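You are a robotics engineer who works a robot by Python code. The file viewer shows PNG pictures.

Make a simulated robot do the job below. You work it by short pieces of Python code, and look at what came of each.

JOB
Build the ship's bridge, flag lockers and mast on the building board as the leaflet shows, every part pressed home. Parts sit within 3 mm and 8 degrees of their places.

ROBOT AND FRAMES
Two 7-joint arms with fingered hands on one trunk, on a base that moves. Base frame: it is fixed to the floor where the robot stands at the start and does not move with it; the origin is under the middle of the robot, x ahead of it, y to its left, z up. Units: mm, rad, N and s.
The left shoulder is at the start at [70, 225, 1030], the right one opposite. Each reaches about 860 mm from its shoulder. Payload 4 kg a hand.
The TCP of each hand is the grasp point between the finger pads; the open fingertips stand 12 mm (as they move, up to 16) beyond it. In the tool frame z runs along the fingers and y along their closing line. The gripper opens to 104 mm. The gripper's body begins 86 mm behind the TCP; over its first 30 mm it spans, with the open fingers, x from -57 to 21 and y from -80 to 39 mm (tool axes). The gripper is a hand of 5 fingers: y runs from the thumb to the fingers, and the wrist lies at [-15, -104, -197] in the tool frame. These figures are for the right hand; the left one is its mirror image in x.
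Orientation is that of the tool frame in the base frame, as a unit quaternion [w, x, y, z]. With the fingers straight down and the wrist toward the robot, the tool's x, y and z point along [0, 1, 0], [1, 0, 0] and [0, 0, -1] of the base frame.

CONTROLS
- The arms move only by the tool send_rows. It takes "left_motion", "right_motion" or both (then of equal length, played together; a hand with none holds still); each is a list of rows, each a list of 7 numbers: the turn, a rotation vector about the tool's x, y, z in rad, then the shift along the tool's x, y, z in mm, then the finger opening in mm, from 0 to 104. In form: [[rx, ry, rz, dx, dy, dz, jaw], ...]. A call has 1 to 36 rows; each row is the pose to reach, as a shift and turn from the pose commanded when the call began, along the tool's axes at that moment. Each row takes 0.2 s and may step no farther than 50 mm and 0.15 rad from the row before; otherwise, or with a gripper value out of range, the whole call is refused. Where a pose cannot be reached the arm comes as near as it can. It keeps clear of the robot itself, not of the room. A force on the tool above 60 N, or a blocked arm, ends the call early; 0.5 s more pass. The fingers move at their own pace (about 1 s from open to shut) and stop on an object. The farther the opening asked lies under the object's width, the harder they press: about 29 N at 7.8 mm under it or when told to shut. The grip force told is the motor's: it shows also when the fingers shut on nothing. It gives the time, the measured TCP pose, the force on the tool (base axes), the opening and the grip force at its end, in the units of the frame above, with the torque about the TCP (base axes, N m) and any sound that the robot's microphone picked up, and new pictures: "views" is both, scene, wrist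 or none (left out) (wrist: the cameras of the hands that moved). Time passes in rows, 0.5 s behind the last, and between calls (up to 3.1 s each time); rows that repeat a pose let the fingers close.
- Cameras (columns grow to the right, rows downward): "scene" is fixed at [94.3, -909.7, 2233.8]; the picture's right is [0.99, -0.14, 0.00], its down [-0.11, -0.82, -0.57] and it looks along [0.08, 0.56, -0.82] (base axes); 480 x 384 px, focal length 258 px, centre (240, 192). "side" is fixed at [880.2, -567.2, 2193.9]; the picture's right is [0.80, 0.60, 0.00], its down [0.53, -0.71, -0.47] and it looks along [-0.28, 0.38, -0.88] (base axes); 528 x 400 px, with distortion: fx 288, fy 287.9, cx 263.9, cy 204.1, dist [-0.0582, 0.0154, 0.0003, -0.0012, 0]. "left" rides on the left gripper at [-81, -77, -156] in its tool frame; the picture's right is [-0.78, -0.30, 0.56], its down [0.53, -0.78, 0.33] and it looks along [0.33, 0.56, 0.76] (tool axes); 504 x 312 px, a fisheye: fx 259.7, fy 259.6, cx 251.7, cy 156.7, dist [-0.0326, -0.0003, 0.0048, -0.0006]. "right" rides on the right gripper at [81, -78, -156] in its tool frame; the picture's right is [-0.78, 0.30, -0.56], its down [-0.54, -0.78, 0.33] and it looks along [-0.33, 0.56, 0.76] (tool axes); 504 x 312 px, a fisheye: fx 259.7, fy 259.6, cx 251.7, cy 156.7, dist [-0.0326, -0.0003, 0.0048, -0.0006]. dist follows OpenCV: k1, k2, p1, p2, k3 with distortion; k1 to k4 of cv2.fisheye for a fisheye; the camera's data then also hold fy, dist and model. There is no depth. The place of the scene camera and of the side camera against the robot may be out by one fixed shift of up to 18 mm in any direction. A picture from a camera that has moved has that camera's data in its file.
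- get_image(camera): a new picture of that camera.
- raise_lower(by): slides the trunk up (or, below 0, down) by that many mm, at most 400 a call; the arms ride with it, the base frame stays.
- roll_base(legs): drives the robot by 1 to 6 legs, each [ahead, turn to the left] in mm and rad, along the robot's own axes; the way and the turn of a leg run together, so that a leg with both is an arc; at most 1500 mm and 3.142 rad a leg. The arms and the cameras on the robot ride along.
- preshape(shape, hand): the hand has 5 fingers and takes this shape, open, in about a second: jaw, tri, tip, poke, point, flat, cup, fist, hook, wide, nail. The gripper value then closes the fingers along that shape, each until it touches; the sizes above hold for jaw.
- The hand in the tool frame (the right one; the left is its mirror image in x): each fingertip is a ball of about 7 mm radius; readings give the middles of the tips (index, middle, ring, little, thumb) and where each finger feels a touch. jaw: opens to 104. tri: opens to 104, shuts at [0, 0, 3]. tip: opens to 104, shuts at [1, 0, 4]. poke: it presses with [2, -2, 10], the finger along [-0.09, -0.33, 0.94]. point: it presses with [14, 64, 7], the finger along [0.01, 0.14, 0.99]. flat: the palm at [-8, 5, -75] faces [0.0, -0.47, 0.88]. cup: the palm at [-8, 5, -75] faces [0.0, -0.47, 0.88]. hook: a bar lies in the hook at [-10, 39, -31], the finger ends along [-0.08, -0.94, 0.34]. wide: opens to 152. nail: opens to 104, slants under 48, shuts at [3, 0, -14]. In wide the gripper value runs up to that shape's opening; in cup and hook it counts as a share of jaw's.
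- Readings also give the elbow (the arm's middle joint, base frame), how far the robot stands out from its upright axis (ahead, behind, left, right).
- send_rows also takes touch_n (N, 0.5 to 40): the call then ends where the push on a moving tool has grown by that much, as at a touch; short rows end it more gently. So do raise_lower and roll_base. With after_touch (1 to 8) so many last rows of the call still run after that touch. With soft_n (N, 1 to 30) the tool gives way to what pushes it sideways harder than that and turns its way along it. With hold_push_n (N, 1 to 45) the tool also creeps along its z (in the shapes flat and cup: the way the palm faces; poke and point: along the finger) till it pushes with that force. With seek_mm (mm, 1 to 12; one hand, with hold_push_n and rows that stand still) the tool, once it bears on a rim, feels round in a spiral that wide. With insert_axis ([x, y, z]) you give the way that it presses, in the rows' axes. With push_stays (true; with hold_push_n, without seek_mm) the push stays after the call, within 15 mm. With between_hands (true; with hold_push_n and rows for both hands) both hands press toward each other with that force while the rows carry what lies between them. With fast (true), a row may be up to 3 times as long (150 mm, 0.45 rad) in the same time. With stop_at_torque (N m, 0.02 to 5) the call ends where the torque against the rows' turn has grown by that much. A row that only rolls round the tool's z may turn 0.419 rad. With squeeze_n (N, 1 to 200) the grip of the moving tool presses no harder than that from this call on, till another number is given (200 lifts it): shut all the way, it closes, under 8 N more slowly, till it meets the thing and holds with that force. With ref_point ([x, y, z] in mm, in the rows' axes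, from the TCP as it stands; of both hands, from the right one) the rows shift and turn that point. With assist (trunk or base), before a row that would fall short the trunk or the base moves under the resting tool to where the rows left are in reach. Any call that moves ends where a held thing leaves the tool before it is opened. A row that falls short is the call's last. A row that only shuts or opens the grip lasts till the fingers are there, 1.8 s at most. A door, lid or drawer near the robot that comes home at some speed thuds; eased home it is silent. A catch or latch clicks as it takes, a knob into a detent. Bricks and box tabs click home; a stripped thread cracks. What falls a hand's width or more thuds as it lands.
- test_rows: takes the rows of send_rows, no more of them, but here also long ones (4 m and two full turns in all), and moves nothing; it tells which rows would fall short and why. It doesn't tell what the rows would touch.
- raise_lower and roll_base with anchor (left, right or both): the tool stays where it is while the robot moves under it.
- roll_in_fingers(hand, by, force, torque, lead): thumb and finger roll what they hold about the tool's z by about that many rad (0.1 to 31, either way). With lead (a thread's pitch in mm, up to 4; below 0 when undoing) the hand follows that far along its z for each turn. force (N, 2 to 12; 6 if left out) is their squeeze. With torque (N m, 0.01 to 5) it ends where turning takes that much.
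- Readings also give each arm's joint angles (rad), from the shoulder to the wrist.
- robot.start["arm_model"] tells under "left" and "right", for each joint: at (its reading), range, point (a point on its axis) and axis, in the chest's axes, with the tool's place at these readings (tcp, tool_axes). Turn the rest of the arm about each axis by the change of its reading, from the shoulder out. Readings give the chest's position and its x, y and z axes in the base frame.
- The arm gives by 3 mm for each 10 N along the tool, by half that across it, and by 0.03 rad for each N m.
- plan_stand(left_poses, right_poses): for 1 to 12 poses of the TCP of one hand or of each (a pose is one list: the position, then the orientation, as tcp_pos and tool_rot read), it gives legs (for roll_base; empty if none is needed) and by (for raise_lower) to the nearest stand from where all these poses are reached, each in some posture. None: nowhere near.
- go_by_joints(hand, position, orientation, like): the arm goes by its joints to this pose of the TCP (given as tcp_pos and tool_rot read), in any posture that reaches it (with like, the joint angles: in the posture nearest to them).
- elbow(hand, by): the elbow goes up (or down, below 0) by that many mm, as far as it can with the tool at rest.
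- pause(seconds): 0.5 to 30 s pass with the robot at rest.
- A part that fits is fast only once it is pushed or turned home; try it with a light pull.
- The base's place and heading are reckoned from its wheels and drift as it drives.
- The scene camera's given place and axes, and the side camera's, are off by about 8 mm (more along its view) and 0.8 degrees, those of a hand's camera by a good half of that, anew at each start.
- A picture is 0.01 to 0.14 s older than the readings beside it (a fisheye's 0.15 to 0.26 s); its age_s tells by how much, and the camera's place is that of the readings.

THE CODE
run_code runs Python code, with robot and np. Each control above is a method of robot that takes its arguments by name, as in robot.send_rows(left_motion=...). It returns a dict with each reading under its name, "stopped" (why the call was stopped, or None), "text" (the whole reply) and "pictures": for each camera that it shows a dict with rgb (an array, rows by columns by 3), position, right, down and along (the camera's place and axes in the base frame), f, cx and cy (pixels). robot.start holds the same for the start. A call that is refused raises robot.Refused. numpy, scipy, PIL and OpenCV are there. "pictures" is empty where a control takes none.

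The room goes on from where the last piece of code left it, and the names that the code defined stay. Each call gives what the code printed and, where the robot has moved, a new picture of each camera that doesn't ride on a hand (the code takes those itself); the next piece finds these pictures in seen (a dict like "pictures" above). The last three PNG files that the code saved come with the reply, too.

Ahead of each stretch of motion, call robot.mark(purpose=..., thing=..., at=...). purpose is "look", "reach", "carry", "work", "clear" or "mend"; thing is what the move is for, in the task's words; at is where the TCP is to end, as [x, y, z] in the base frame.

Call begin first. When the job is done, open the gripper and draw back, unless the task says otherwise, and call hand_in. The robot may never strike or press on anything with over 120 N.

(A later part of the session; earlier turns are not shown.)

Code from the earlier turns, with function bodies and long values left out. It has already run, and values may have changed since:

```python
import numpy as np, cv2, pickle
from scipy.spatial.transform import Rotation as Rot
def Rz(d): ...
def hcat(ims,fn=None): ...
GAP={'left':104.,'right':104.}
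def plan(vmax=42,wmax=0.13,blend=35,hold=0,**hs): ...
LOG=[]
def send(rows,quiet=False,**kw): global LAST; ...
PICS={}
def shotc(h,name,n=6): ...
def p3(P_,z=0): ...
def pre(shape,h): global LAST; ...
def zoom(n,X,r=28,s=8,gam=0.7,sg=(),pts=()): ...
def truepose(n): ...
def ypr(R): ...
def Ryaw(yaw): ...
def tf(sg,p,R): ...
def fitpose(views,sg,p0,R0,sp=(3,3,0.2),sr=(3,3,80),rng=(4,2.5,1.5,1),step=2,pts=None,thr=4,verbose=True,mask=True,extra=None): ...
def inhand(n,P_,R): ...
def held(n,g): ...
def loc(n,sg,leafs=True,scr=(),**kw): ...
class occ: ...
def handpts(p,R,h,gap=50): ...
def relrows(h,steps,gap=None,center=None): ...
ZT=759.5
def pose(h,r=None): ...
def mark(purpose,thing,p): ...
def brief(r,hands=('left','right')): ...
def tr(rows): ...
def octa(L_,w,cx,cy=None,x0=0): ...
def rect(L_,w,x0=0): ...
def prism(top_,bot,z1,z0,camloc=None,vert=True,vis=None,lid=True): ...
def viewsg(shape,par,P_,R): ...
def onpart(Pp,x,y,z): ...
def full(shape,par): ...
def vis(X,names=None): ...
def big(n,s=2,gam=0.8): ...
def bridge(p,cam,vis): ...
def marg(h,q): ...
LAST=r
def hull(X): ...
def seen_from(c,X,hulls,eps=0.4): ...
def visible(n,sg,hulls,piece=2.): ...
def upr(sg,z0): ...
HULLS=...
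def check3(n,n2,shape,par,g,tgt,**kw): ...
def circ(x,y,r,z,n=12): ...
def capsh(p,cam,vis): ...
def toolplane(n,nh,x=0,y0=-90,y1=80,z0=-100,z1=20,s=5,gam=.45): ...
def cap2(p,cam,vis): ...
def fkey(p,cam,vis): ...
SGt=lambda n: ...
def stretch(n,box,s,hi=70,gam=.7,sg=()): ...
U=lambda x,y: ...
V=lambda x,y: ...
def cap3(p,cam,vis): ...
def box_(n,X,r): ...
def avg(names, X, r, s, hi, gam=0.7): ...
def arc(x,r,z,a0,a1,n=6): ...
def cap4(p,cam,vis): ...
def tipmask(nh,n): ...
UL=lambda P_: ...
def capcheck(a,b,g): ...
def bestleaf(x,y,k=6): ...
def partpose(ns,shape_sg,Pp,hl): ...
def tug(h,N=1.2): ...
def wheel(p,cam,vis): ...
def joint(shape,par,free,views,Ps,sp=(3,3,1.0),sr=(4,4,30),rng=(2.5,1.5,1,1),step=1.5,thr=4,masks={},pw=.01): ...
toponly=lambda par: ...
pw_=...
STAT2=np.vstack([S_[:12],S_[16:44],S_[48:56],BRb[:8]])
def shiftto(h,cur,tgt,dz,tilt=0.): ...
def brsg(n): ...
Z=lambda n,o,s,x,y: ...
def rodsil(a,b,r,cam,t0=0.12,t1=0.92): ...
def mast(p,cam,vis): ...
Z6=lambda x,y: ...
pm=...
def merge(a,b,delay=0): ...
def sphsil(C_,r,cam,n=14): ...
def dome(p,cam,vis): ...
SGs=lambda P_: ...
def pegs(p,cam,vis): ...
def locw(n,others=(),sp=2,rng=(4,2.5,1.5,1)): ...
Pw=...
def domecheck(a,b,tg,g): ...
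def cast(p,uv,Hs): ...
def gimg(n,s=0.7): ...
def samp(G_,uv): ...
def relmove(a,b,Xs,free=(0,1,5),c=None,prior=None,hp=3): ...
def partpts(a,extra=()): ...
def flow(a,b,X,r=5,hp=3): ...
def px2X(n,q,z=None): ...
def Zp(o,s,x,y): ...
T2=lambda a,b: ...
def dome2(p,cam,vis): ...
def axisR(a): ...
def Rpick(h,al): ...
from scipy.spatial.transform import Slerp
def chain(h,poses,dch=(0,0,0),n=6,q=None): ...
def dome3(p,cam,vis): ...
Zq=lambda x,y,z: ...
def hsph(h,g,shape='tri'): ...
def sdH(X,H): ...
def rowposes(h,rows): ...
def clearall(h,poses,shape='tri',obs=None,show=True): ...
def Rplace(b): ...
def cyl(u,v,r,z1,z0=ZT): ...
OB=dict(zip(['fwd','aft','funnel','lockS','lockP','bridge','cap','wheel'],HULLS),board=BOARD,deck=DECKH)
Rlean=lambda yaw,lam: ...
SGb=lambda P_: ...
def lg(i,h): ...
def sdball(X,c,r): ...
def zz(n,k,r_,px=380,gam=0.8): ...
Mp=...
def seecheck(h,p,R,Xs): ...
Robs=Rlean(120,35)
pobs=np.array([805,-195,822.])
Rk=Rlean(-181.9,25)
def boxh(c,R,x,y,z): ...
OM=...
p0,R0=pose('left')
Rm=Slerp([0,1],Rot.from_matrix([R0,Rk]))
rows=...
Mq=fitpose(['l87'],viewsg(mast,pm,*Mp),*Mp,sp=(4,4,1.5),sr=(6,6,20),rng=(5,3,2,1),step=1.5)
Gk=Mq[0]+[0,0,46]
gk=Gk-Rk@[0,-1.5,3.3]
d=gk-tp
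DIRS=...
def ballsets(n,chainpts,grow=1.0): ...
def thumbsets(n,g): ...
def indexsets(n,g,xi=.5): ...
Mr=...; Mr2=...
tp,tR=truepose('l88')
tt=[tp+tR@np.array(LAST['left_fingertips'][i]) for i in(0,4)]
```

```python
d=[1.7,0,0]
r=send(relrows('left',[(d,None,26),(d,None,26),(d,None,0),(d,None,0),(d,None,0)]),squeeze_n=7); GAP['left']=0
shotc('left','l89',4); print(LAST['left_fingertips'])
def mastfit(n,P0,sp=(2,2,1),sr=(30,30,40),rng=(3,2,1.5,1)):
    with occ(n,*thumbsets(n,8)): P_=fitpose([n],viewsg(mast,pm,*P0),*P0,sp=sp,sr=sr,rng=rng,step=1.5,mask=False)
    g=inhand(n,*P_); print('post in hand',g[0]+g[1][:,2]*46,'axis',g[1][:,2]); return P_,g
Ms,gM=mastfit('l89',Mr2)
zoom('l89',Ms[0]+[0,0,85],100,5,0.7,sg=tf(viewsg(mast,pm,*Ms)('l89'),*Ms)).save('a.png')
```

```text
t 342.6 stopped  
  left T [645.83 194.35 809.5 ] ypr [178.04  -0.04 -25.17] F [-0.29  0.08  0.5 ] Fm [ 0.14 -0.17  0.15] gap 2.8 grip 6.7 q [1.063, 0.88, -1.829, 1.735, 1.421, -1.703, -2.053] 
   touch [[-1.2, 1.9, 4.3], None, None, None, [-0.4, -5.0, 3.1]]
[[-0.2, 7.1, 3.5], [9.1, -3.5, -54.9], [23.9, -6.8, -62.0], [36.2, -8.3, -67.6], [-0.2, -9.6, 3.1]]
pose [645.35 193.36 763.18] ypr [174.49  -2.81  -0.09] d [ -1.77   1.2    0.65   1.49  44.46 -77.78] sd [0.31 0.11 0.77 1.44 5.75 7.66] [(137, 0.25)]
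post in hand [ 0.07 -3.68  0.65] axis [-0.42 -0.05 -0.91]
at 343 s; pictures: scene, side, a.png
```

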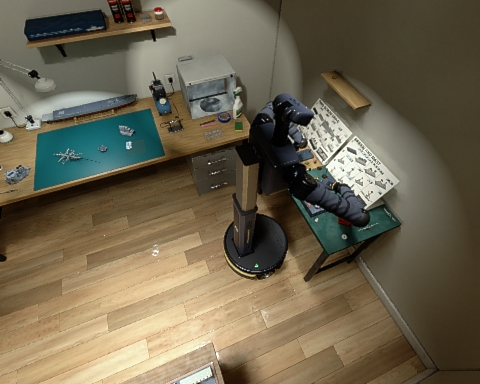

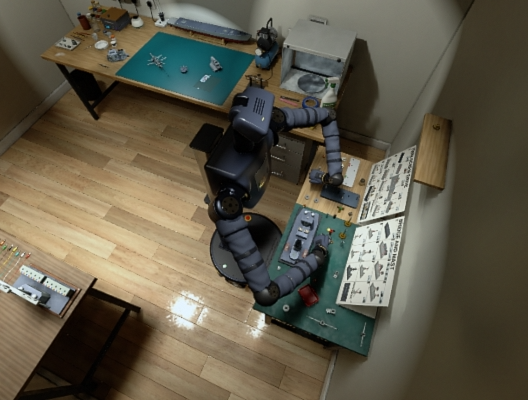

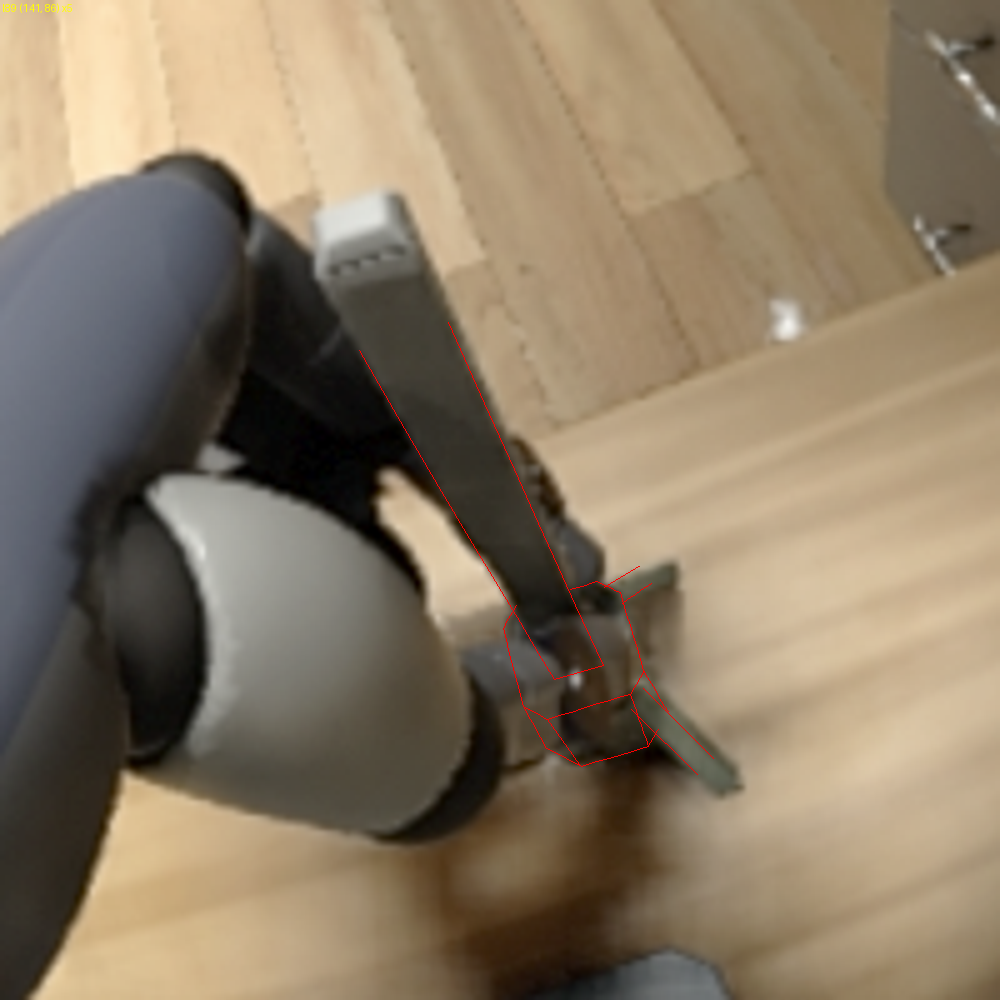

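```python
def mast2(p,cam,vis):
    Ht,Hr,t_,a,x1,y1,sr_=p[:7]
    q=pm.copy(); q[7]=a; q[8]=Hr+3; q[12]=x1; q[13]=y1; q[14]=sr_
    v0,v1=(None,None) if vis is None else vis
    sg,v0=mast(q,cam,v0)
    s2,v1=prism(rect(t_,t_),rect(a,a),Ht,Hr,cam,vis=v1,vert=False)
    s2=[s for s in s2 if np.array(s)[:,2].min()>Hr+.01]
    return list(sg)+list(s2),(v0,v1)
pm2=np.array([146,143,6.3,8.17,pm[12],pm[13],pm[14]])
mk_={'l87':thumbsets('l87',28),'l88':thumbsets('l88',26)}
ims=[]
for n,P_ in(('l88',Mr2),('l84',Mp),('r88',Mp)):
    ims.append(zoom(n,onpart(P_,0,0,143),{'l88':25,'l84':12,'r88':12}[n],{'l88':10,'l84':20,'r88':20}[n],0.8,sg=tf(viewsg(mast2,pm2,*P_)(n),*P_)))
hcat(ims,'a.png')
```

```text
at 343 s; pictures: a.png
```

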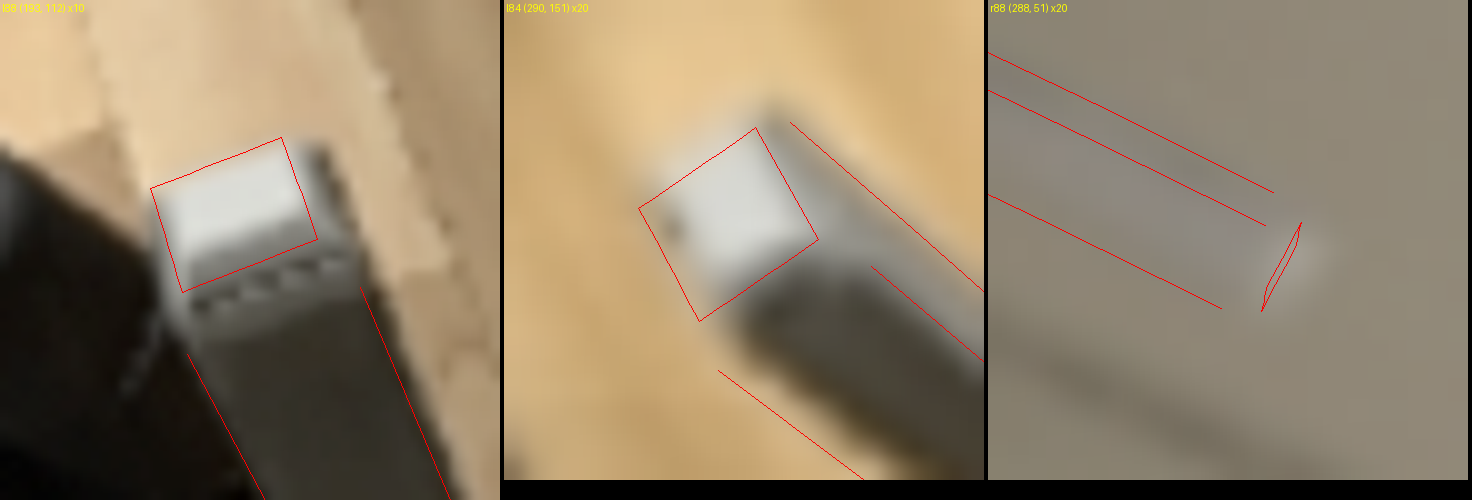

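```python
def selfvis(sg,c,Hs_of,al=False):
    keep=[]
    for i,(A,B) in enumerate(sg):
        k=max(1,int(np.linalg.norm(B-A)/1.5)); t=np.linspace(0,1,k+1); ok=np.ones(k,bool) if al else seen_from(c,A+((t[1:]+t[:-1])/2)[:,None]*(B-A),Hs_of(i),eps=.25)
        j=0
        while j<k:
            if ok[j]:
                m=j
                while m<k and ok[m]: m+=1
                keep.append((i,t[j],t[m])); j=m
            else: j+=1
    return keep
def mast3(p,cam,vis):
    Hc,Lt,wt,ct,Lb,wb,cb,ax,ay,Hr,Ht,tp_,x0_,y0_,z0_,x1,y1,sr_=p
    tops=(rect(ax-2*tp_,ay-2*tp_),rect(ax,ay),Ht,Hr)
    if vis is None:
        c=np.array([-100,-100,300.]) if cam is None else cam
        vis=(prism(octa(Lt,wt,ct),octa(Lb,wb,cb),Hc,0,cam)[1],prism(rect(ax,ay),rect(ax,ay),Hr,Hc,cam)[1],prism(*tops,cam)[1],c,cam is None,None)
    v1,v2,v3,c,al,keep=vis
    sg=prism(octa(Lt,wt,ct),octa(Lb,wb,cb),Hc,0,None,vis=v1)[0]+prism(rect(ax,ay),rect(ax,ay),Hr,Hc,None,vis=v2,lid=False)[0]
    sg+=[s for s in prism(*tops,None,vis=v3,vert=False)[0] if np.array(s)[:,2].min()>(Hr+Ht)/2]
    for s in(-1,1): sg+=rodsil((x0_,s*y0_,z0_),(x1,s*y1,1),sr_,c,t1=.97)
    sg=np.array(sg)
    if keep is None:
        H=[hull(np.vstack([p3(rect(ax,ay),Hc),p3(rect(ax,ay),Hr),p3(tops[0],Ht)])),hull(np.vstack([p3(octa(Lt,wt,ct),Hc),p3(octa(Lb,wb,cb),0)]))]+[hull([q+e for q in(np.array([x0_,s*y0_,z0_]),np.array([x1,s*y1,1.])) for e in np.vstack([np.eye(3),-np.eye(3)])*sr_*1.1]) for s in(-1,1)]
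        keep=selfvis(sg,c,lambda i:H if i<len(sg)-4 else H[:2],al); vis=(v1,v2,v3,c,al,keep)
    return [(sg[i,0]+t0*(sg[i,1]-sg[i,0]),sg[i,0]+t1*(sg[i,1]-sg[i,0])) for i,t0,t1 in keep],vis
pm3=np.array([31.9,20.2,20.3,3.1,23.4,23.8,5.3,8.6,6.8,141,146.5,1.1,-6,7,30,-20,22.5,2.0])
try:
    out=joint(mast3,pm3,[0,1,2,3,4,5,7,8,10,11,12,13,15,16,17],[['l84','l75','r88','r84','l46','l45']],[Mp],sp=(2,2,.7),sr=(1,1,30),rng=(2.5,1.5,1,1),step=1.5,thr=4)
    print(out)
except Exception as e:
    import traceback; traceback.print_exc()
```

```text
[[655.28, 185.73, 791.92],
        [656.12, 199.71, 791.9 ]],

       [[656.12, 199.71, 791.9 ],
        [654.63, 201.38, 791.9 ]],

       [[645.4 , 203.51, 791.89],
        [639.19, 203.88, 791.89]],

       [[639.19, 203.88, 791.89],
        [635.85, 200.92, 791.89]],

       [[635.85, 200.92, 791.89],
        [635.02, 186.94, 791.91]],

       [[635.02, 186.94, 791.91],
        [637.98, 183.6 , 791.91]],

       [[637.98, 183.6 , 791.91],
        [651.94, 182.77, 791.92]],

       [[651.69, 181.28, 760.15],
        [657.3 , 186.25, 760.15]],

       [[651.69, 181.28, 760.15],
        [651.94, 182.77, 791.92]],

       [[657.3 , 186.25, 760.15],
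        [655.28, 185.73, 791.92]],

       [[633.86, 200.32, 760.12],
        [633.11, 187.7 , 760.14]],

       [[633.86, 200.32, 760.12],
        [635.85, 200.92, 791.89]],

       [[633.11, 187.7 , 760.14],
        [638.09, 182.09, 760.15]],

       [[633.11, 187.7 , 760.14],
        [635.02, 186.94, 791.91]],

       [[638.09, 182.09, 760.15],
        [651.69, 181.28, 760.15]],

       [[638.09, 182.09, 760.15],
        [637.98, 183.6 , 791.91]],

       [[648.81, 188.65, 791.91],
        [648.77, 188.79, 901.14]],

       [[642.32, 198.  , 791.9 ],
        [641.79, 189.07, 791.91]],

       [[642.32, 198.  , 791.9 ],
        [642.27, 198.13, 901.13]],

       [[641.79, 189.07, 791.91],
        [648.81, 188.65, 791.91]],

       [[641.79, 189.07, 791.91],
        [641.74, 189.21, 901.14]],

       [[647.93, 189.74, 906.8 ],
        [648.14, 193.31, 906.8 ]],

       [[644.86, 197.09, 906.79],
        [643.11, 197.2 , 906.79]],

       [[643.11, 197.2 , 906.79],
        [642.68, 190.05, 906.8 ]],

       [[642.68, 190.05, 906.8 ],
        [647.93, 189.74, 906.8 ]],

       [[637.53, 203.34, 781.89],
        [628.41, 213.05, 760.92]],

       [[636.11, 203.32, 787.69],
        [625.38, 214.74, 763.02]],

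       [[664.18, 207.33, 771.23],
        [668.39, 210.85, 762.6 ]]]), 'r84': array([[[651.94, 182.77, 791.92],
        [655.28, 185.73, 791.92]],

       [[655.28, 185.73, 791.92],
        [656.12, 199.71, 791.9 ]],

       [[656.12, 199.71, 791.9 ],
        [653.15, 203.05, 791.9 ]],

       [[653.15, 203.05, 791.9 ],
        [648.5 , 203.33, 791.89]],

       [[639.19, 203.88, 791.89],
        [635.85, 200.92, 791.89]],

       [[635.85, 200.92, 791.89],
        [635.02, 186.94, 791.91]],

       [[635.02, 186.94, 791.91],
        [637.98, 183.6 , 791.91]],

       [[637.98, 183.6 , 791.91],
        [651.94, 182.77, 791.92]],

       [[651.69, 181.28, 760.15],
        [657.3 , 186.25, 760.15]],

       [[651.69, 181.28, 760.15],
        [651.94, 182.77, 791.92]],

       [[657.3 , 186.25, 760.15],
        [658.05, 198.88, 760.13]],

       [[657.3 , 186.25, 760.15],
        [655.28, 185.73, 791.92]],

       [[658.05, 198.88, 760.13],
        [656.12, 199.71, 791.9 ]],

       [[633.11, 187.7 , 760.14],
        [638.09, 182.09, 760.15]],

       [[633.11, 187.7 , 760.14],
        [635.02, 186.94, 791.91]],

       [[638.09, 182.09, 760.15],
        [651.69, 181.28, 760.15]],

       [[638.09, 182.09, 760.15],
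        [637.98, 183.6 , 791.91]],

       [[648.81, 188.65, 791.91],
        [649.35, 197.58, 791.9 ]],

       [[648.81, 188.65, 791.91],
        [648.77, 188.79, 901.14]],

       [[649.35, 197.58, 791.9 ],
        [649.3 , 197.71, 901.13]],

       [[641.79, 189.07, 791.91],
        [648.81, 188.65, 791.91]],

       [[641.79, 189.07, 791.91],
        [641.74, 189.21, 901.14]],

       [[647.93, 189.74, 906.8 ],
        [648.36, 196.88, 906.79]],

       [[648.36, 196.88, 906.79],
        [643.11, 197.2 , 906.79]],

       [[643.11, 197.2 , 906.79],
        [642.68, 190.05, 906.8 ]],

       [[642.68, 190.05, 906.8 ],
        [647.93, 189.74, 906.8 ]],

       [[631.96, 210.37, 768.53],
        [628.74, 213.8 , 761.13]],

       [[632.03, 206.57, 778.85],
        [625.06, 214.  , 762.82]],

       [[656.09, 202.24, 787.72],
        [668.12, 212.3 , 763.06]],

       [[655.41, 202.71, 780.65],
        [665.04, 210.76, 760.92]]]), 'l46': array([[[651.94, 182.77, 791.92],
        [655.28, 185.73, 791.92]],

       [[655.28, 185.73, 791.92],
        [656.12, 199.71, 791.9 ]],

       [[656.12, 199.71, 791.9 ],
        [653.15, 203.05, 791.9 ]],

       [[653.15, 203.05, 791.9 ],
        [639.19, 203.88, 791.89]],

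       [[639.19, 203.88, 791.89],
        [635.85, 200.92, 791.89]],

       [[635.85, 200.92, 791.89],
        [635.39, 193.15, 791.9 ]],

       [[641.08, 183.41, 791.92],
        [651.94, 182.77, 791.92]],

       [[657.3 , 186.25, 760.15],
        [658.05, 198.88, 760.13]],

       [[657.3 , 186.25, 760.15],
        [655.28, 185.73, 791.92]],

       [[658.05, 198.88, 760.13],
        [656.81, 200.28, 760.13]],

       [[654.32, 203.08, 760.13],
        [653.08, 204.48, 760.12]],

       [[658.05, 198.88, 760.13],
        [656.12, 199.71, 791.9 ]],

       [[653.08, 204.48, 760.12],
        [639.47, 205.29, 760.12]],

       [[653.08, 204.48, 760.12],
        [653.15, 203.05, 791.9 ]],

       [[639.47, 205.29, 760.12],
        [639.19, 203.88, 791.89]],

       [[648.81, 188.65, 791.91],
        [649.35, 197.58, 791.9 ]],

       [[648.81, 188.65, 791.91],
        [648.77, 188.79, 901.14]],

       [[649.35, 197.58, 791.9 ],
        [642.32, 198.  , 791.9 ]],

       [[649.35, 197.58, 791.9 ],
        [649.3 , 197.71, 901.13]],

       [[642.32, 198.  , 791.9 ],
        [642.27, 198.13, 901.13]],

       [[647.93, 189.74, 906.8 ],
        [648.36, 196.88, 906.79]],

       [[648.36, 196.88, 906.79],
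        [643.11, 197.2 , 906.79]],

       [[643.11, 197.2 , 906.79],
        [642.68, 190.05, 906.8 ]],

       [[642.68, 190.05, 906.8 ],
        [647.93, 189.74, 906.8 ]],

       [[635.8 , 202.63, 787.51],
        [625.07, 214.05, 762.84]],

       [[638.38, 203.46, 783.31],
        [628.73, 213.74, 761.11]],

       [[653.32, 203.08, 786.71],
        [665.36, 213.15, 762.05]],

       [[655.77, 199.85, 786.59],
        [667.8 , 209.91, 761.93]]]), 'l45': array([[[651.94, 182.77, 791.92],
        [655.28, 185.73, 791.92]],

       [[655.28, 185.73, 791.92],
        [656.12, 199.71, 791.9 ]],

       [[656.12, 199.71, 791.9 ],
        [653.15, 203.05, 791.9 ]],

       [[653.15, 203.05, 791.9 ],
        [639.19, 203.88, 791.89]],

       [[639.19, 203.88, 791.89],
        [635.85, 200.92, 791.89]],

       [[635.85, 200.92, 791.89],
        [635.39, 193.15, 791.9 ]],

       [[641.08, 183.41, 791.92],
        [651.94, 182.77, 791.92]],

       [[657.3 , 186.25, 760.15],
        [658.05, 198.88, 760.13]],

       [[657.3 , 186.25, 760.15],
        [655.28, 185.73, 791.92]],

       [[658.05, 198.88, 760.13],
        [656.81, 200.28, 760.13]],

       [[654.32, 203.08, 760.13],
        [653.08, 204.48, 760.12]],

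       [[658.05, 198.88, 760.13],
        [656.12, 199.71, 791.9 ]],

       [[653.08, 204.48, 760.12],
        [639.47, 205.29, 760.12]],

       [[653.08, 204.48, 760.12],
        [653.15, 203.05, 791.9 ]],

       [[639.47, 205.29, 760.12],
        [639.19, 203.88, 791.89]],

       [[648.81, 188.65, 791.91],
        [649.35, 197.58, 791.9 ]],

       [[648.81, 188.65, 791.91],
        [648.77, 188.79, 901.14]],

       [[649.35, 197.58, 791.9 ],
        [642.32, 198.  , 791.9 ]],

       [[649.35, 197.58, 791.9 ],
        [649.3 , 197.71, 901.13]],

       [[642.32, 198.  , 791.9 ],
        [642.27, 198.13, 901.13]],

       [[647.93, 189.74, 906.8 ],
        [648.36, 196.88, 906.79]],

       [[648.36, 196.88, 906.79],
        [643.11, 197.2 , 906.79]],

       [[643.11, 197.2 , 906.79],
        [642.68, 190.05, 906.8 ]],

       [[642.68, 190.05, 906.8 ],
        [647.93, 189.74, 906.8 ]],

       [[635.74, 202.33, 787.39],
        [625.02, 213.75, 762.72]],

       [[638.43, 203.76, 783.42],
        [628.78, 214.04, 761.22]],

       [[653.34, 203.09, 786.72],
        [665.37, 213.16, 762.06]],

       [[655.76, 199.84, 786.58],
        [667.79, 209.91, 761.92]]])})
at 343 s; pictures: none, as the robot has not moved
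```

```python
print([type(o) for o in out]); pm3=np.array(out[0]); print(pm3); Mp=out[1][0]; print(Mp[0],ypr(Mp[1]))
def mastfit(n,P0,g_=8,sp=(2,2,1),sr=(30,30,40),rng=(3,2,1.5,1)):
    with occ(n,*thumbsets(n,g_)): P_=fitpose([n],viewsg(mast3,pm3,*P0),*P0,sp=sp,sr=sr,rng=rng,step=1.2,mask=False)
    g=inhand(n,*P_); print('post in hand',g[0]+g[1][:,2]*46,'axis',g[1][:,2]); return P_,g
M88,_=mastfit('l88',(Mr2[0],Mp[1]),26,sr=(3,3,15))
Ms,gM=mastfit('l89',M88)
hcat([zoom(n,P_[0]+[0,0,85],90,4,0.7,sg=tf(viewsg(mast3,pm3,*P_)(n),*P_)) for n,P_ in(('l88',M88),('l89',Ms))],'a.png')
```

```text
[<class 'numpy.ndarray'>, <class 'list'>, <class 'dict'>]
[ 31.77  20.32  20.3    3.16  23.25  24.23   5.3    8.94   7.04 141.   146.66   0.89  -7.14   6.87  30.   -19.84  20.28   2.03]
[645.58 193.29 760.13] [ -3.42  -0.03 179.93]
pose [646.55 192.02 761.1 ] ypr [176.07  -0.1    0.1 ] d [-0.57 -0.14 -1.43 -0.31  2.22 -8.93] sd [0.18 0.08 0.44 0.75 2.08 7.39] [(226, 0.21)]
post in hand [ 1.01 -3.4   3.52] axis [-0.43 -0.   -0.91]
pose [644.85 193.18 761.86] ypr [173.1   -0.85  -0.42] d [ -1.7    1.16   0.76  10.26  12.14 -51.93] sd [0.2  0.1  0.6  1.02 2.94 7.42] [(208, 0.27)]
post in hand [ 0.96 -1.59  1.63] axis [-0.42 -0.01 -0.91]
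at 343 s; pictures: a.png
```

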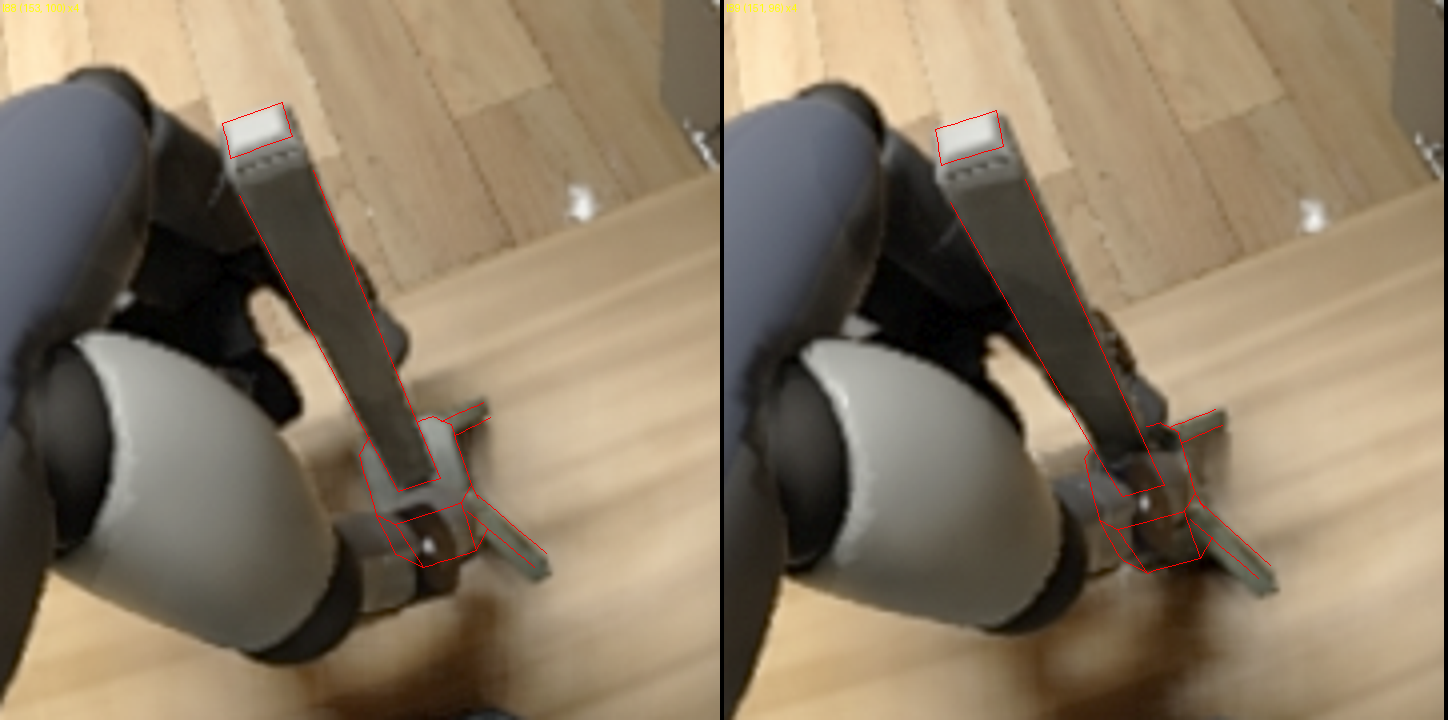

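```python
tM=(np.array([676.3,-104.5,869.3]),Ryaw(-0.77))
mark('carry','mast',tM[0]+[0,0,49])
def rl(by,**kw):
    r=robot.raise_lower(by=by,**kw); LAST.clear(); LAST.update(r); LOG.append(r['text']); brief(r); print(r['stopped'],[l for l in r['text'].split('\n') if l.startswith(('heard','trunk','chest pos'))]); return r
print(pose('left')[0],pose('right')[0])
r=rl(80)
print(pose('left')[0],pose('right')[0])
shotc('left','l90',4); shotc('right','r103',4); locw('r103')
Ms,gM=mastfit('l90',held('l90',gM)); print(ypr(Ms[1]))
hcat([zoom('l90',Ms[0]+[0,0,85],90,4,0.7,sg=tf(viewsg(mast3,pm3,*Ms)('l90'),*Ms)),big('r103',2)],'a.png')
```

```text
[645.83 194.35 809.5 ] [ 806.37 -196.1   819.  ]
t 344.1 stopped  
  left T [646.02 193.16 890.2 ] ypr [177.88  -0.08 -25.17] F [-0.11  0.34 -0.3 ] Fm  gap 3.4 grip 6.5 q [1.068, 0.878, -1.836, 1.737, 1.424, -1.702, -2.051] 
   touch [[-1.3, 2.1, 4.3], None, None, None, [0.7, -5.4, 3.1]]
  right T [ 808.13 -196.47  896.9 ] ypr [119.99   0.12 -34.5 ] F [-1.36 -0.05  0.  ] Fm  gap 35.9 grip 0.1 q [1.084, 0.67, -1.792, 1.639, 1.854, -0.37, -1.787] 
   touch None
None ['trunk travel left (down, up): [-843.0, 97.0]', 'chest position: [362.2, -63.6, 1347.3]']
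[646.02 193.16 890.2 ] [ 808.13 -196.47  896.9 ]
loc r103 leaf 4 screws 6 edges 319 0.2 shift [-2.61 -1.61  0.98] [-1.95 -0.46 -0.91] tcp true [ 805.48 -195.78  898.33] read [ 808.13 -196.47  896.9 ] [ 807.91 -193.9   897.6 ]
pose [646.2  193.2  844.73] ypr [172.06  -2.04   0.02] d [  0.77   0.08   2.96  -4.65  21.72 -15.95] sd [0.2  0.09 0.59 0.82 2.71 6.28] [(210, 0.31)]
post in hand [-0.6  -3.35 -0.89] axis [-0.42 -0.04 -0.91]
[ -7.94   2.04 179.98]
at 344 s; pictures: scene, side, a.png
```

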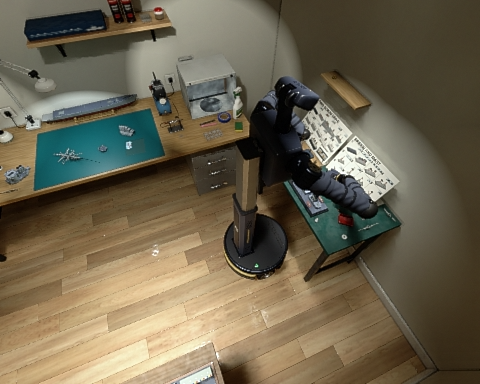

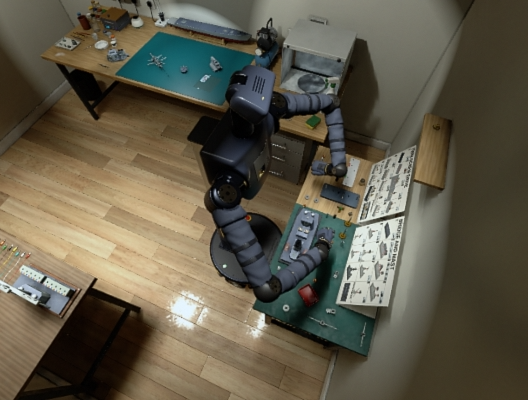

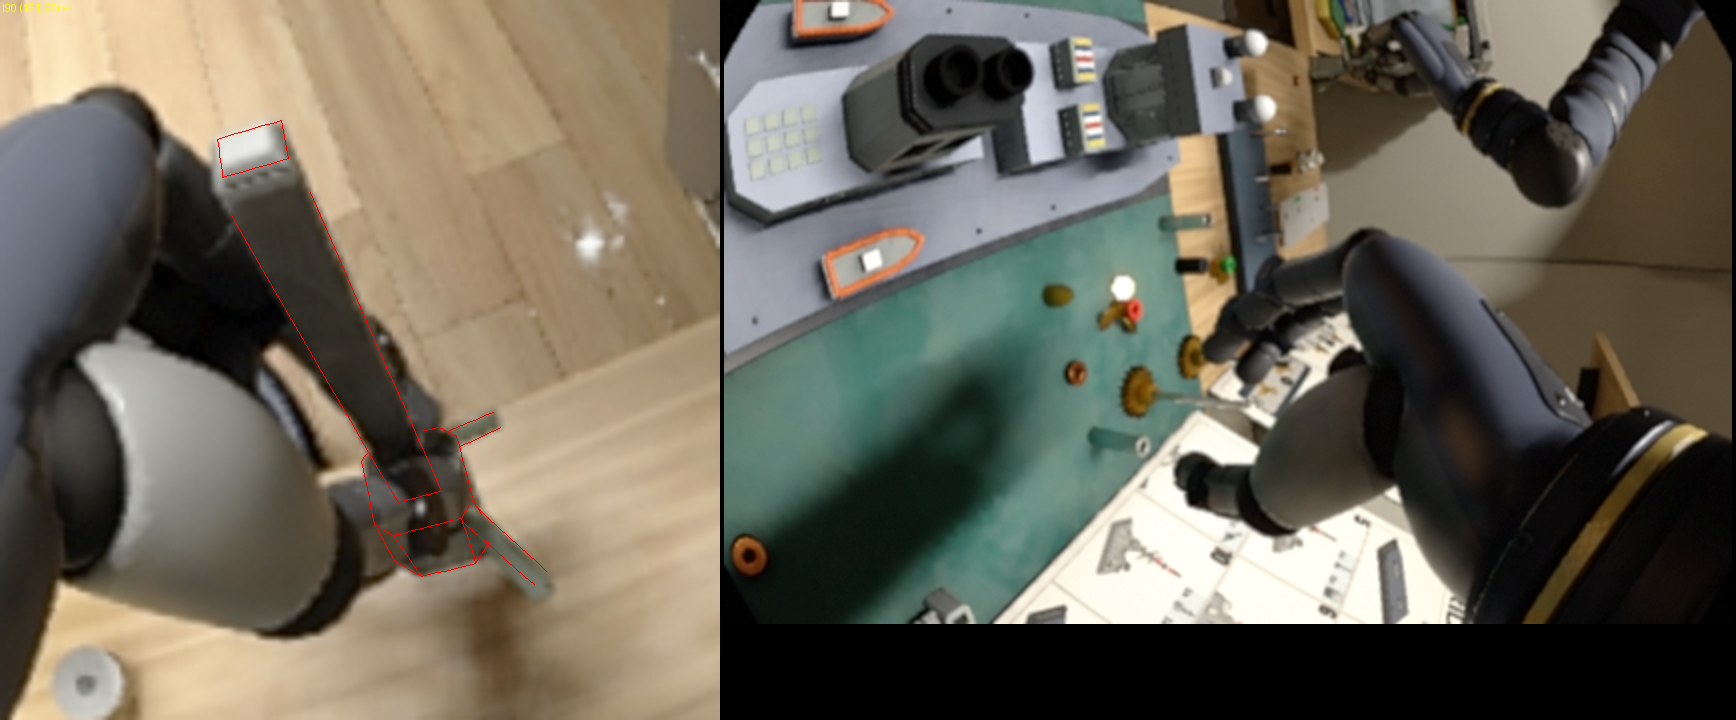

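```python
tp,tR=truepose('l90'); Rw=Ryaw(174.0); aM=tR.T@[0,0,1.]; gM=(np.array([0.6,-1.8,2.4])-aM*46,tR.T@Rw)
Rq=tM[1]@gM[1].T; hp=tM[0]+[0,0,16]-Rq@gM[0]; print(hp,ypr(Rq))
p0,R0=pose('left'); dyaw=(-0.77-174.0)%360; print(dyaw)
Rt=lambda s:Rz(dyaw*s)@R0
rows=plan(left=[(np.array([660,165,930.]),Rt(.2),0),(np.array([684,90,955.]),Rt(.5),0),(np.array([686,-10,960.]),Rt(.8),0),(hp+[0,2,26],Rq,0),(hp,Rq,0)],hold=2,blend=14,vmax=36,wmax=0.14)
ps=rowposes('left',rows); o=clearall('left',ps+[(hp-[0,0,16],Rq,8),(hp-[0,0,16],Rq,26)],'tip',obs=OB,show=False)
MX=np.array([[x,y,0] for x in(-12,0,12) for y in(-12,0,12)]+[[-21,21,0],[-21,-21,0],[-14,14,15],[-14,-14,15]],float)
for (p,R,g),q in zip(ps,o):
    X=p+(gM[0]+MX@gM[1].T)@R.T; print(np.round(p),np.round(ypr(R)),q[:2],'mast',round(min(sdH(X,H).min() for H in OB.values())))
print(o[-2:]); ok=tr(rows)
```

```text
[ 678.07 -103.93  933.73] [  3.12   0.   -25.1 ]
185.23
[648. 190. 895.] [-178.   -0.  -25.] (124, 'table') mast 188
[650. 184. 903.] [-170.   -0.  -25.] (125, 'lamp') mast 182
[653. 178. 911.] [-162.   -0.  -25.] (125, 'lamp') mast 175
[657. 172. 920.] [-154.   -0.  -25.] (126, 'lamp') mast 168
[660. 166. 929.] [-146.   -0.  -25.] (124, 'lamp') mast 161
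[663. 156. 933.] [-138.   -0.  -25.] (123, 'lamp') mast 151
[666. 145. 937.] [-130.   -0.  -25.] (121, 'lamp') mast 139
[670. 134. 940.] [-122.   -0.  -25.] (123, 'wheel') mast 129
[673. 123. 944.] [-114.   -0.  -25.] (121, 'lamp') mast 120
[677. 112. 948.] [-106.   -0.  -25.] (117, 'lamp') mast 118
[680. 101. 951.] [-98.  -0. -25.] (112, 'lamp') mast 109
[684.  90. 955.] [-90.  -0. -25.] (108, 'lamp') mast 110
[684.  76. 956.] [-82.  -0. -25.] (102, 'domeS') mast 93
[685.  62. 956.] [-74.  -0. -25.] (92, 'domeS') mast 79
[685.  47. 957.] [-66.  -0. -25.] (85, 'domeS') mast 69
[685.  33. 958.] [-58.  -0. -25.] (77, 'domeS') mast 69
[685.  19. 959.] [-50.  -0. -25.] (70, 'domeS') mast 60
[686.   4. 959.] [-42.  -0. -25.] (61, 'domeS') mast 45
[686. -11. 960.] [-34.  -0. -25.] (58, 'domeP') mast 37
[684. -31. 960.] [-25.  -0. -25.] (57, 'domeP') mast 20
[682. -51. 960.] [-17.  -0. -25.] (57, 'domeP') mast 20
[681. -71. 960.] [ -9.  -0. -25.] (57, 'domeP') mast 20
[679. -91. 960.] [ -1.  -0. -25.] (57, 'domeP') mast 20
[ 678. -103.  950.] [  3.   0. -25.] (47, 'domeP') mast 11
[ 678. -104.  934.] [  3.   0. -25.] (31, 'domeP') mast 3
[ 678. -104.  934.] [  3.   0. -25.] (31, 'domeP') mast 3
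[ 678. -104.  934.] [  3.   0. -25.] (31, 'domeP') mast 3
[(15, 'domeP', [0, -13, 3]), (15, 'domeP', [0, -22, 3])]
27 rows; every row is in reach
at 344 s; pictures: scene, side
```

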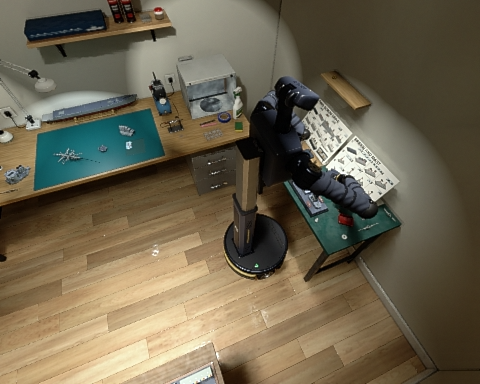

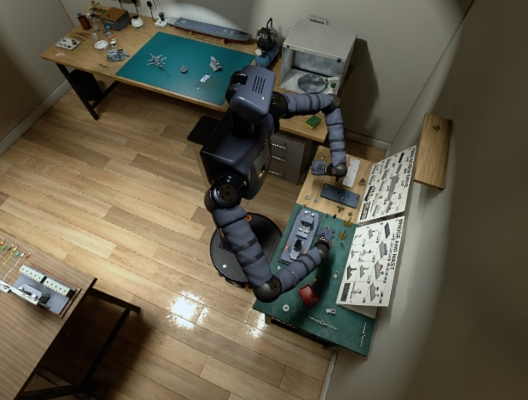

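```python
hp=tM[0]+[0,-1.5,19]-Rq@gM[0]
rows=plan(left=[(np.array([660,165,930.]),Rt(.2),0),(np.array([684,90,955.]),Rt(.5),0),(np.array([686,-10,960.]),Rt(.8),0),(hp+[0,1,24],Rq,0),(hp,Rq,0)],hold=2,blend=14,vmax=36,wmax=0.14)
r=send(rows); shotc('left','l91',4); shotc('right','r104',4)
hcat([big('l91',2),zoom('r104',tM[0]+[0,0,60],75,4,0.6)],'a.png')
```

```text
t 349.6 stopped  
  left T [ 678.27 -105.02  936.9 ] ypr [  3.44  -0.15 -25.37] F [ 0.26 -0.18  0.8 ] Fm [ 0.13 -0.25  0.  ] gap 3.4 grip 7.2 q [0.305, 0.782, -1.253, 2.295, -0.112, -1.154, 1.681] 
   touch [[-0.9, 2.9, 4.7], None, None, None, [-0.6, -5.0, 2.7]]
at 350 s; pictures: scene, side, a.png
```

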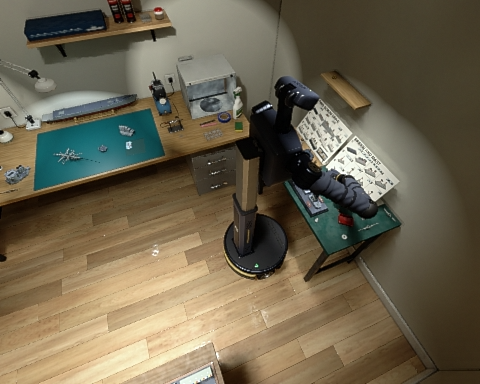

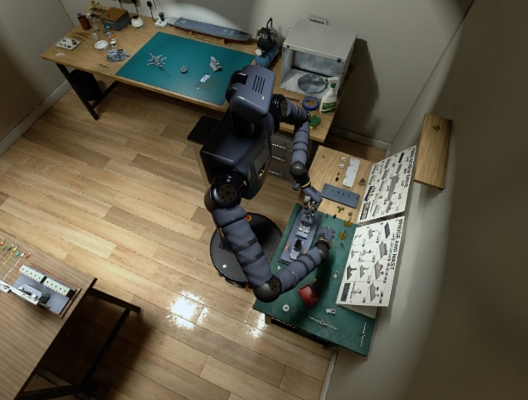

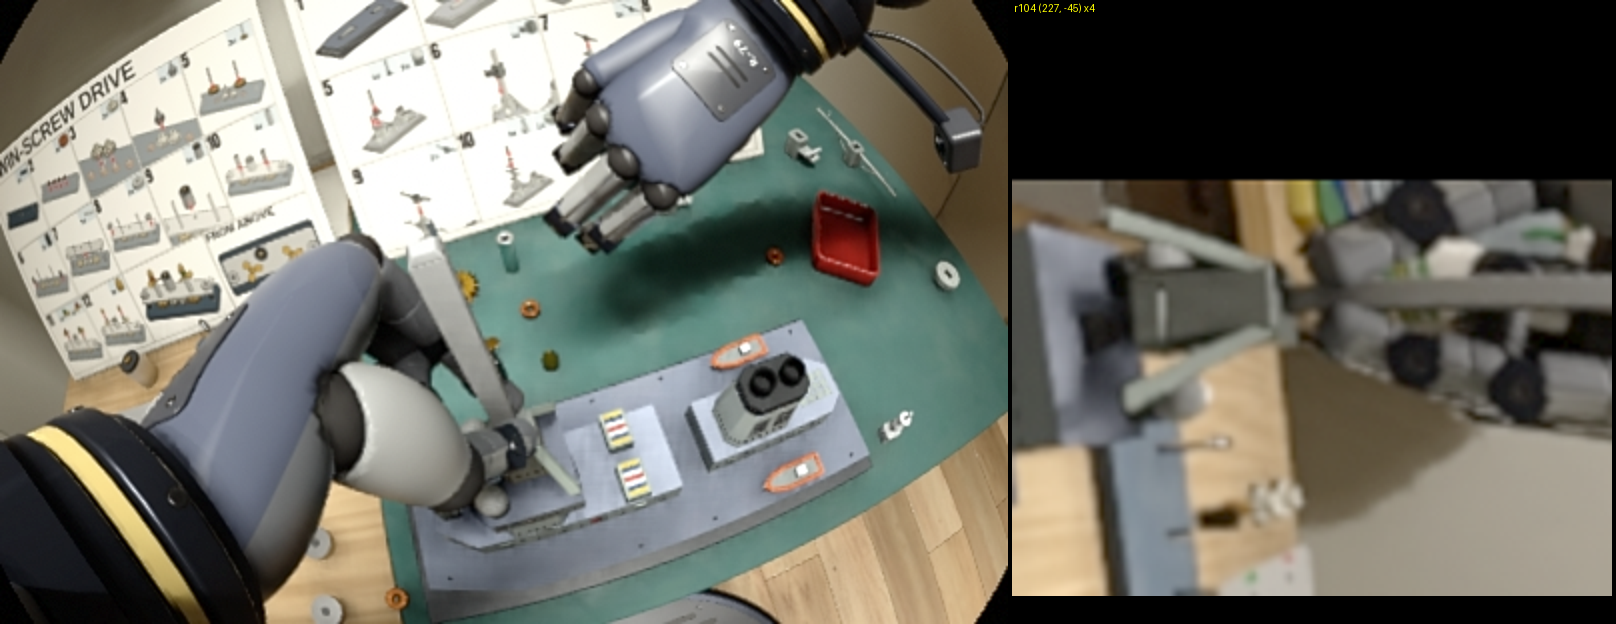

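```python
HULLS=HULLS[:8]+[OB['domeP'],OB['domeS']]
def mastsets(P_): return [np.vstack([P_[0]+P_[1]@[x,y,z] for x in(-5.5,5.5) for y in(-4.5,4.5) for z in(30,148)]),np.vstack([P_[0]+P_[1]@[x,y,z] for x in(-13,13) for y in(-13,13) for z in(0,33)])]+[np.vstack([P_[0]+P_[1]@(np.array(q)+e) for q in((-7,7*s,30),(-20.5,21*s,0)) for e in DIRS*3]) for s in(-1,1)]
def locm(n,Mpose,others=(),extra=(),sp=2,rng=(4,2.5,1.5,1)):
    hp_=list(mastsets(Mpose))+list(extra)
    for m in others: hp_+=list(handpts(*truepose(m),PICS[m]['hand'],PICS[m]['gap']))
    with occ(n,*hp_): loc(n,visible(n,STAT2,HULLS),True,sp=sp,rng=rng)
H_=held('l91',gM); locm('l91',H_,['r104'],sp=3,rng=(5,3,2,1)); H_=held('l91',gM); locm('r104',H_,['l91'])
Pw3=fitpose(['r103'],lambda n:viewsg(wheel,pw_,*Pw)(n),np.array([676.4,-98.3,853.]),Ryaw(-.77),sp=(1,.3,.7),sr=(2,2,10),rng=(2,1.5,1),step=1.2)
with occ('l91',*mastsets(H_)): Pw4=fitpose(['r103','l91'],lambda n:viewsg(wheel,pw_,*Pw)(n),*Pw3,sp=(1,1,1),sr=(2,2,10),rng=(2,1.5,1),step=1.2)
off=lambda P_,t:(np.round(P_[0]-t[0],2),np.round(np.degrees(Rot.from_matrix(P_[1]@t[1].T).as_rotvec()),2))
print('held',off(H_,tM))
def mast2v(a,b,P0,sp=(2,2,2),sr=(40,40,60),rng=(3,2,1.5,1)):
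    with occ(a,*thumbsets(a,8)):
        with occ(b,*thumbsets(a,8)[:1],*indexsets(a,8)[:1]): P_=fitpose([a,b],viewsg(mast3,pm3,*P0),*P0,sp=sp,sr=sr,rng=rng,step=1.2,mask=False)
    print('off',off(P_,tM),'in hand',inhand(a,*P_)[0]+inhand(a,*P_)[1][:,2]*46); return P_
Mh=mast2v('l91','r104',H_)
Wk=lambda n:tf(viewsg(wheel,pw_,*Pw4)(n),*Pw4)
hcat([zoom('l91',Mh[0]+[0,0,70],90,4,0.7,sg=np.vstack([Wk('l91'),tf(viewsg(mast3,pm3,*Mh)('l91'),*Mh)])),zoom('r104',tM[0]+[0,0,40],45,8,0.6,sg=np.vstack([Wk('r104'),tf(viewsg(mast3,pm3,*Mh)('r104'),*Mh)]))],'a.png')
zoom('r103',tM[0],35,10,0.6,sg=Wk('r103')).save('b.png')
```

```text
loc l91 leaf 9 screws 7 edges 326 0.16 shift [-0.09  0.68  0.35] [ 0.35  1.67 -0.8 ] tcp true [ 677.36 -103.71  937.21] read [ 678.27 -105.02  936.9 ] [ 677.76 -104.39  936.98]
loc r104 leaf 4 screws 6 edges 330 0.2 shift [-1.82 -1.68 -0.67] [ 0.09 -2.21 -0.58] tcp true [ 805.6  -195.82  897.79] read [ 807.91 -196.52  897.4 ] [ 807.14 -194.1   898.22]
pose [676.54 -98.44 853.58] ypr [ 0.08 -0.04  0.14] d [ 0.14 -0.14  0.58  2.36 -0.66 14.88] sd [0.11 0.27 0.15 1.63 1.85 5.23] [(156, 0.16)]
pose [676.38 -98.19 853.5 ] ypr [ 0.24 -0.08  0.26] d [-0.16  0.25 -0.08  2.1  -0.81  2.74] sd [0.07 0.12 0.08 1.62 1.76 3.42] [(156, 0.17), (94, 0.15)]
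held (array([-0.61,  0.09, 19.48]), array([-0.13, -0.11,  0.37]))
pose [ 673.31 -104.61  887.95] ypr [ 2.7   2.39 -0.81] d [ -2.38  -0.21  -0.82 -12.74  43.43  54.44] sd [0.08 0.08 0.07 0.77 0.8  5.07] [(236, 0.19), (372, 0.38)]
off (array([-2.99, -0.11, 18.65]), array([-0.85,  2.38,  3.49])) in hand [ 1.38 -2.18  2.99]
at 350 s; pictures: a.png, b.png
```

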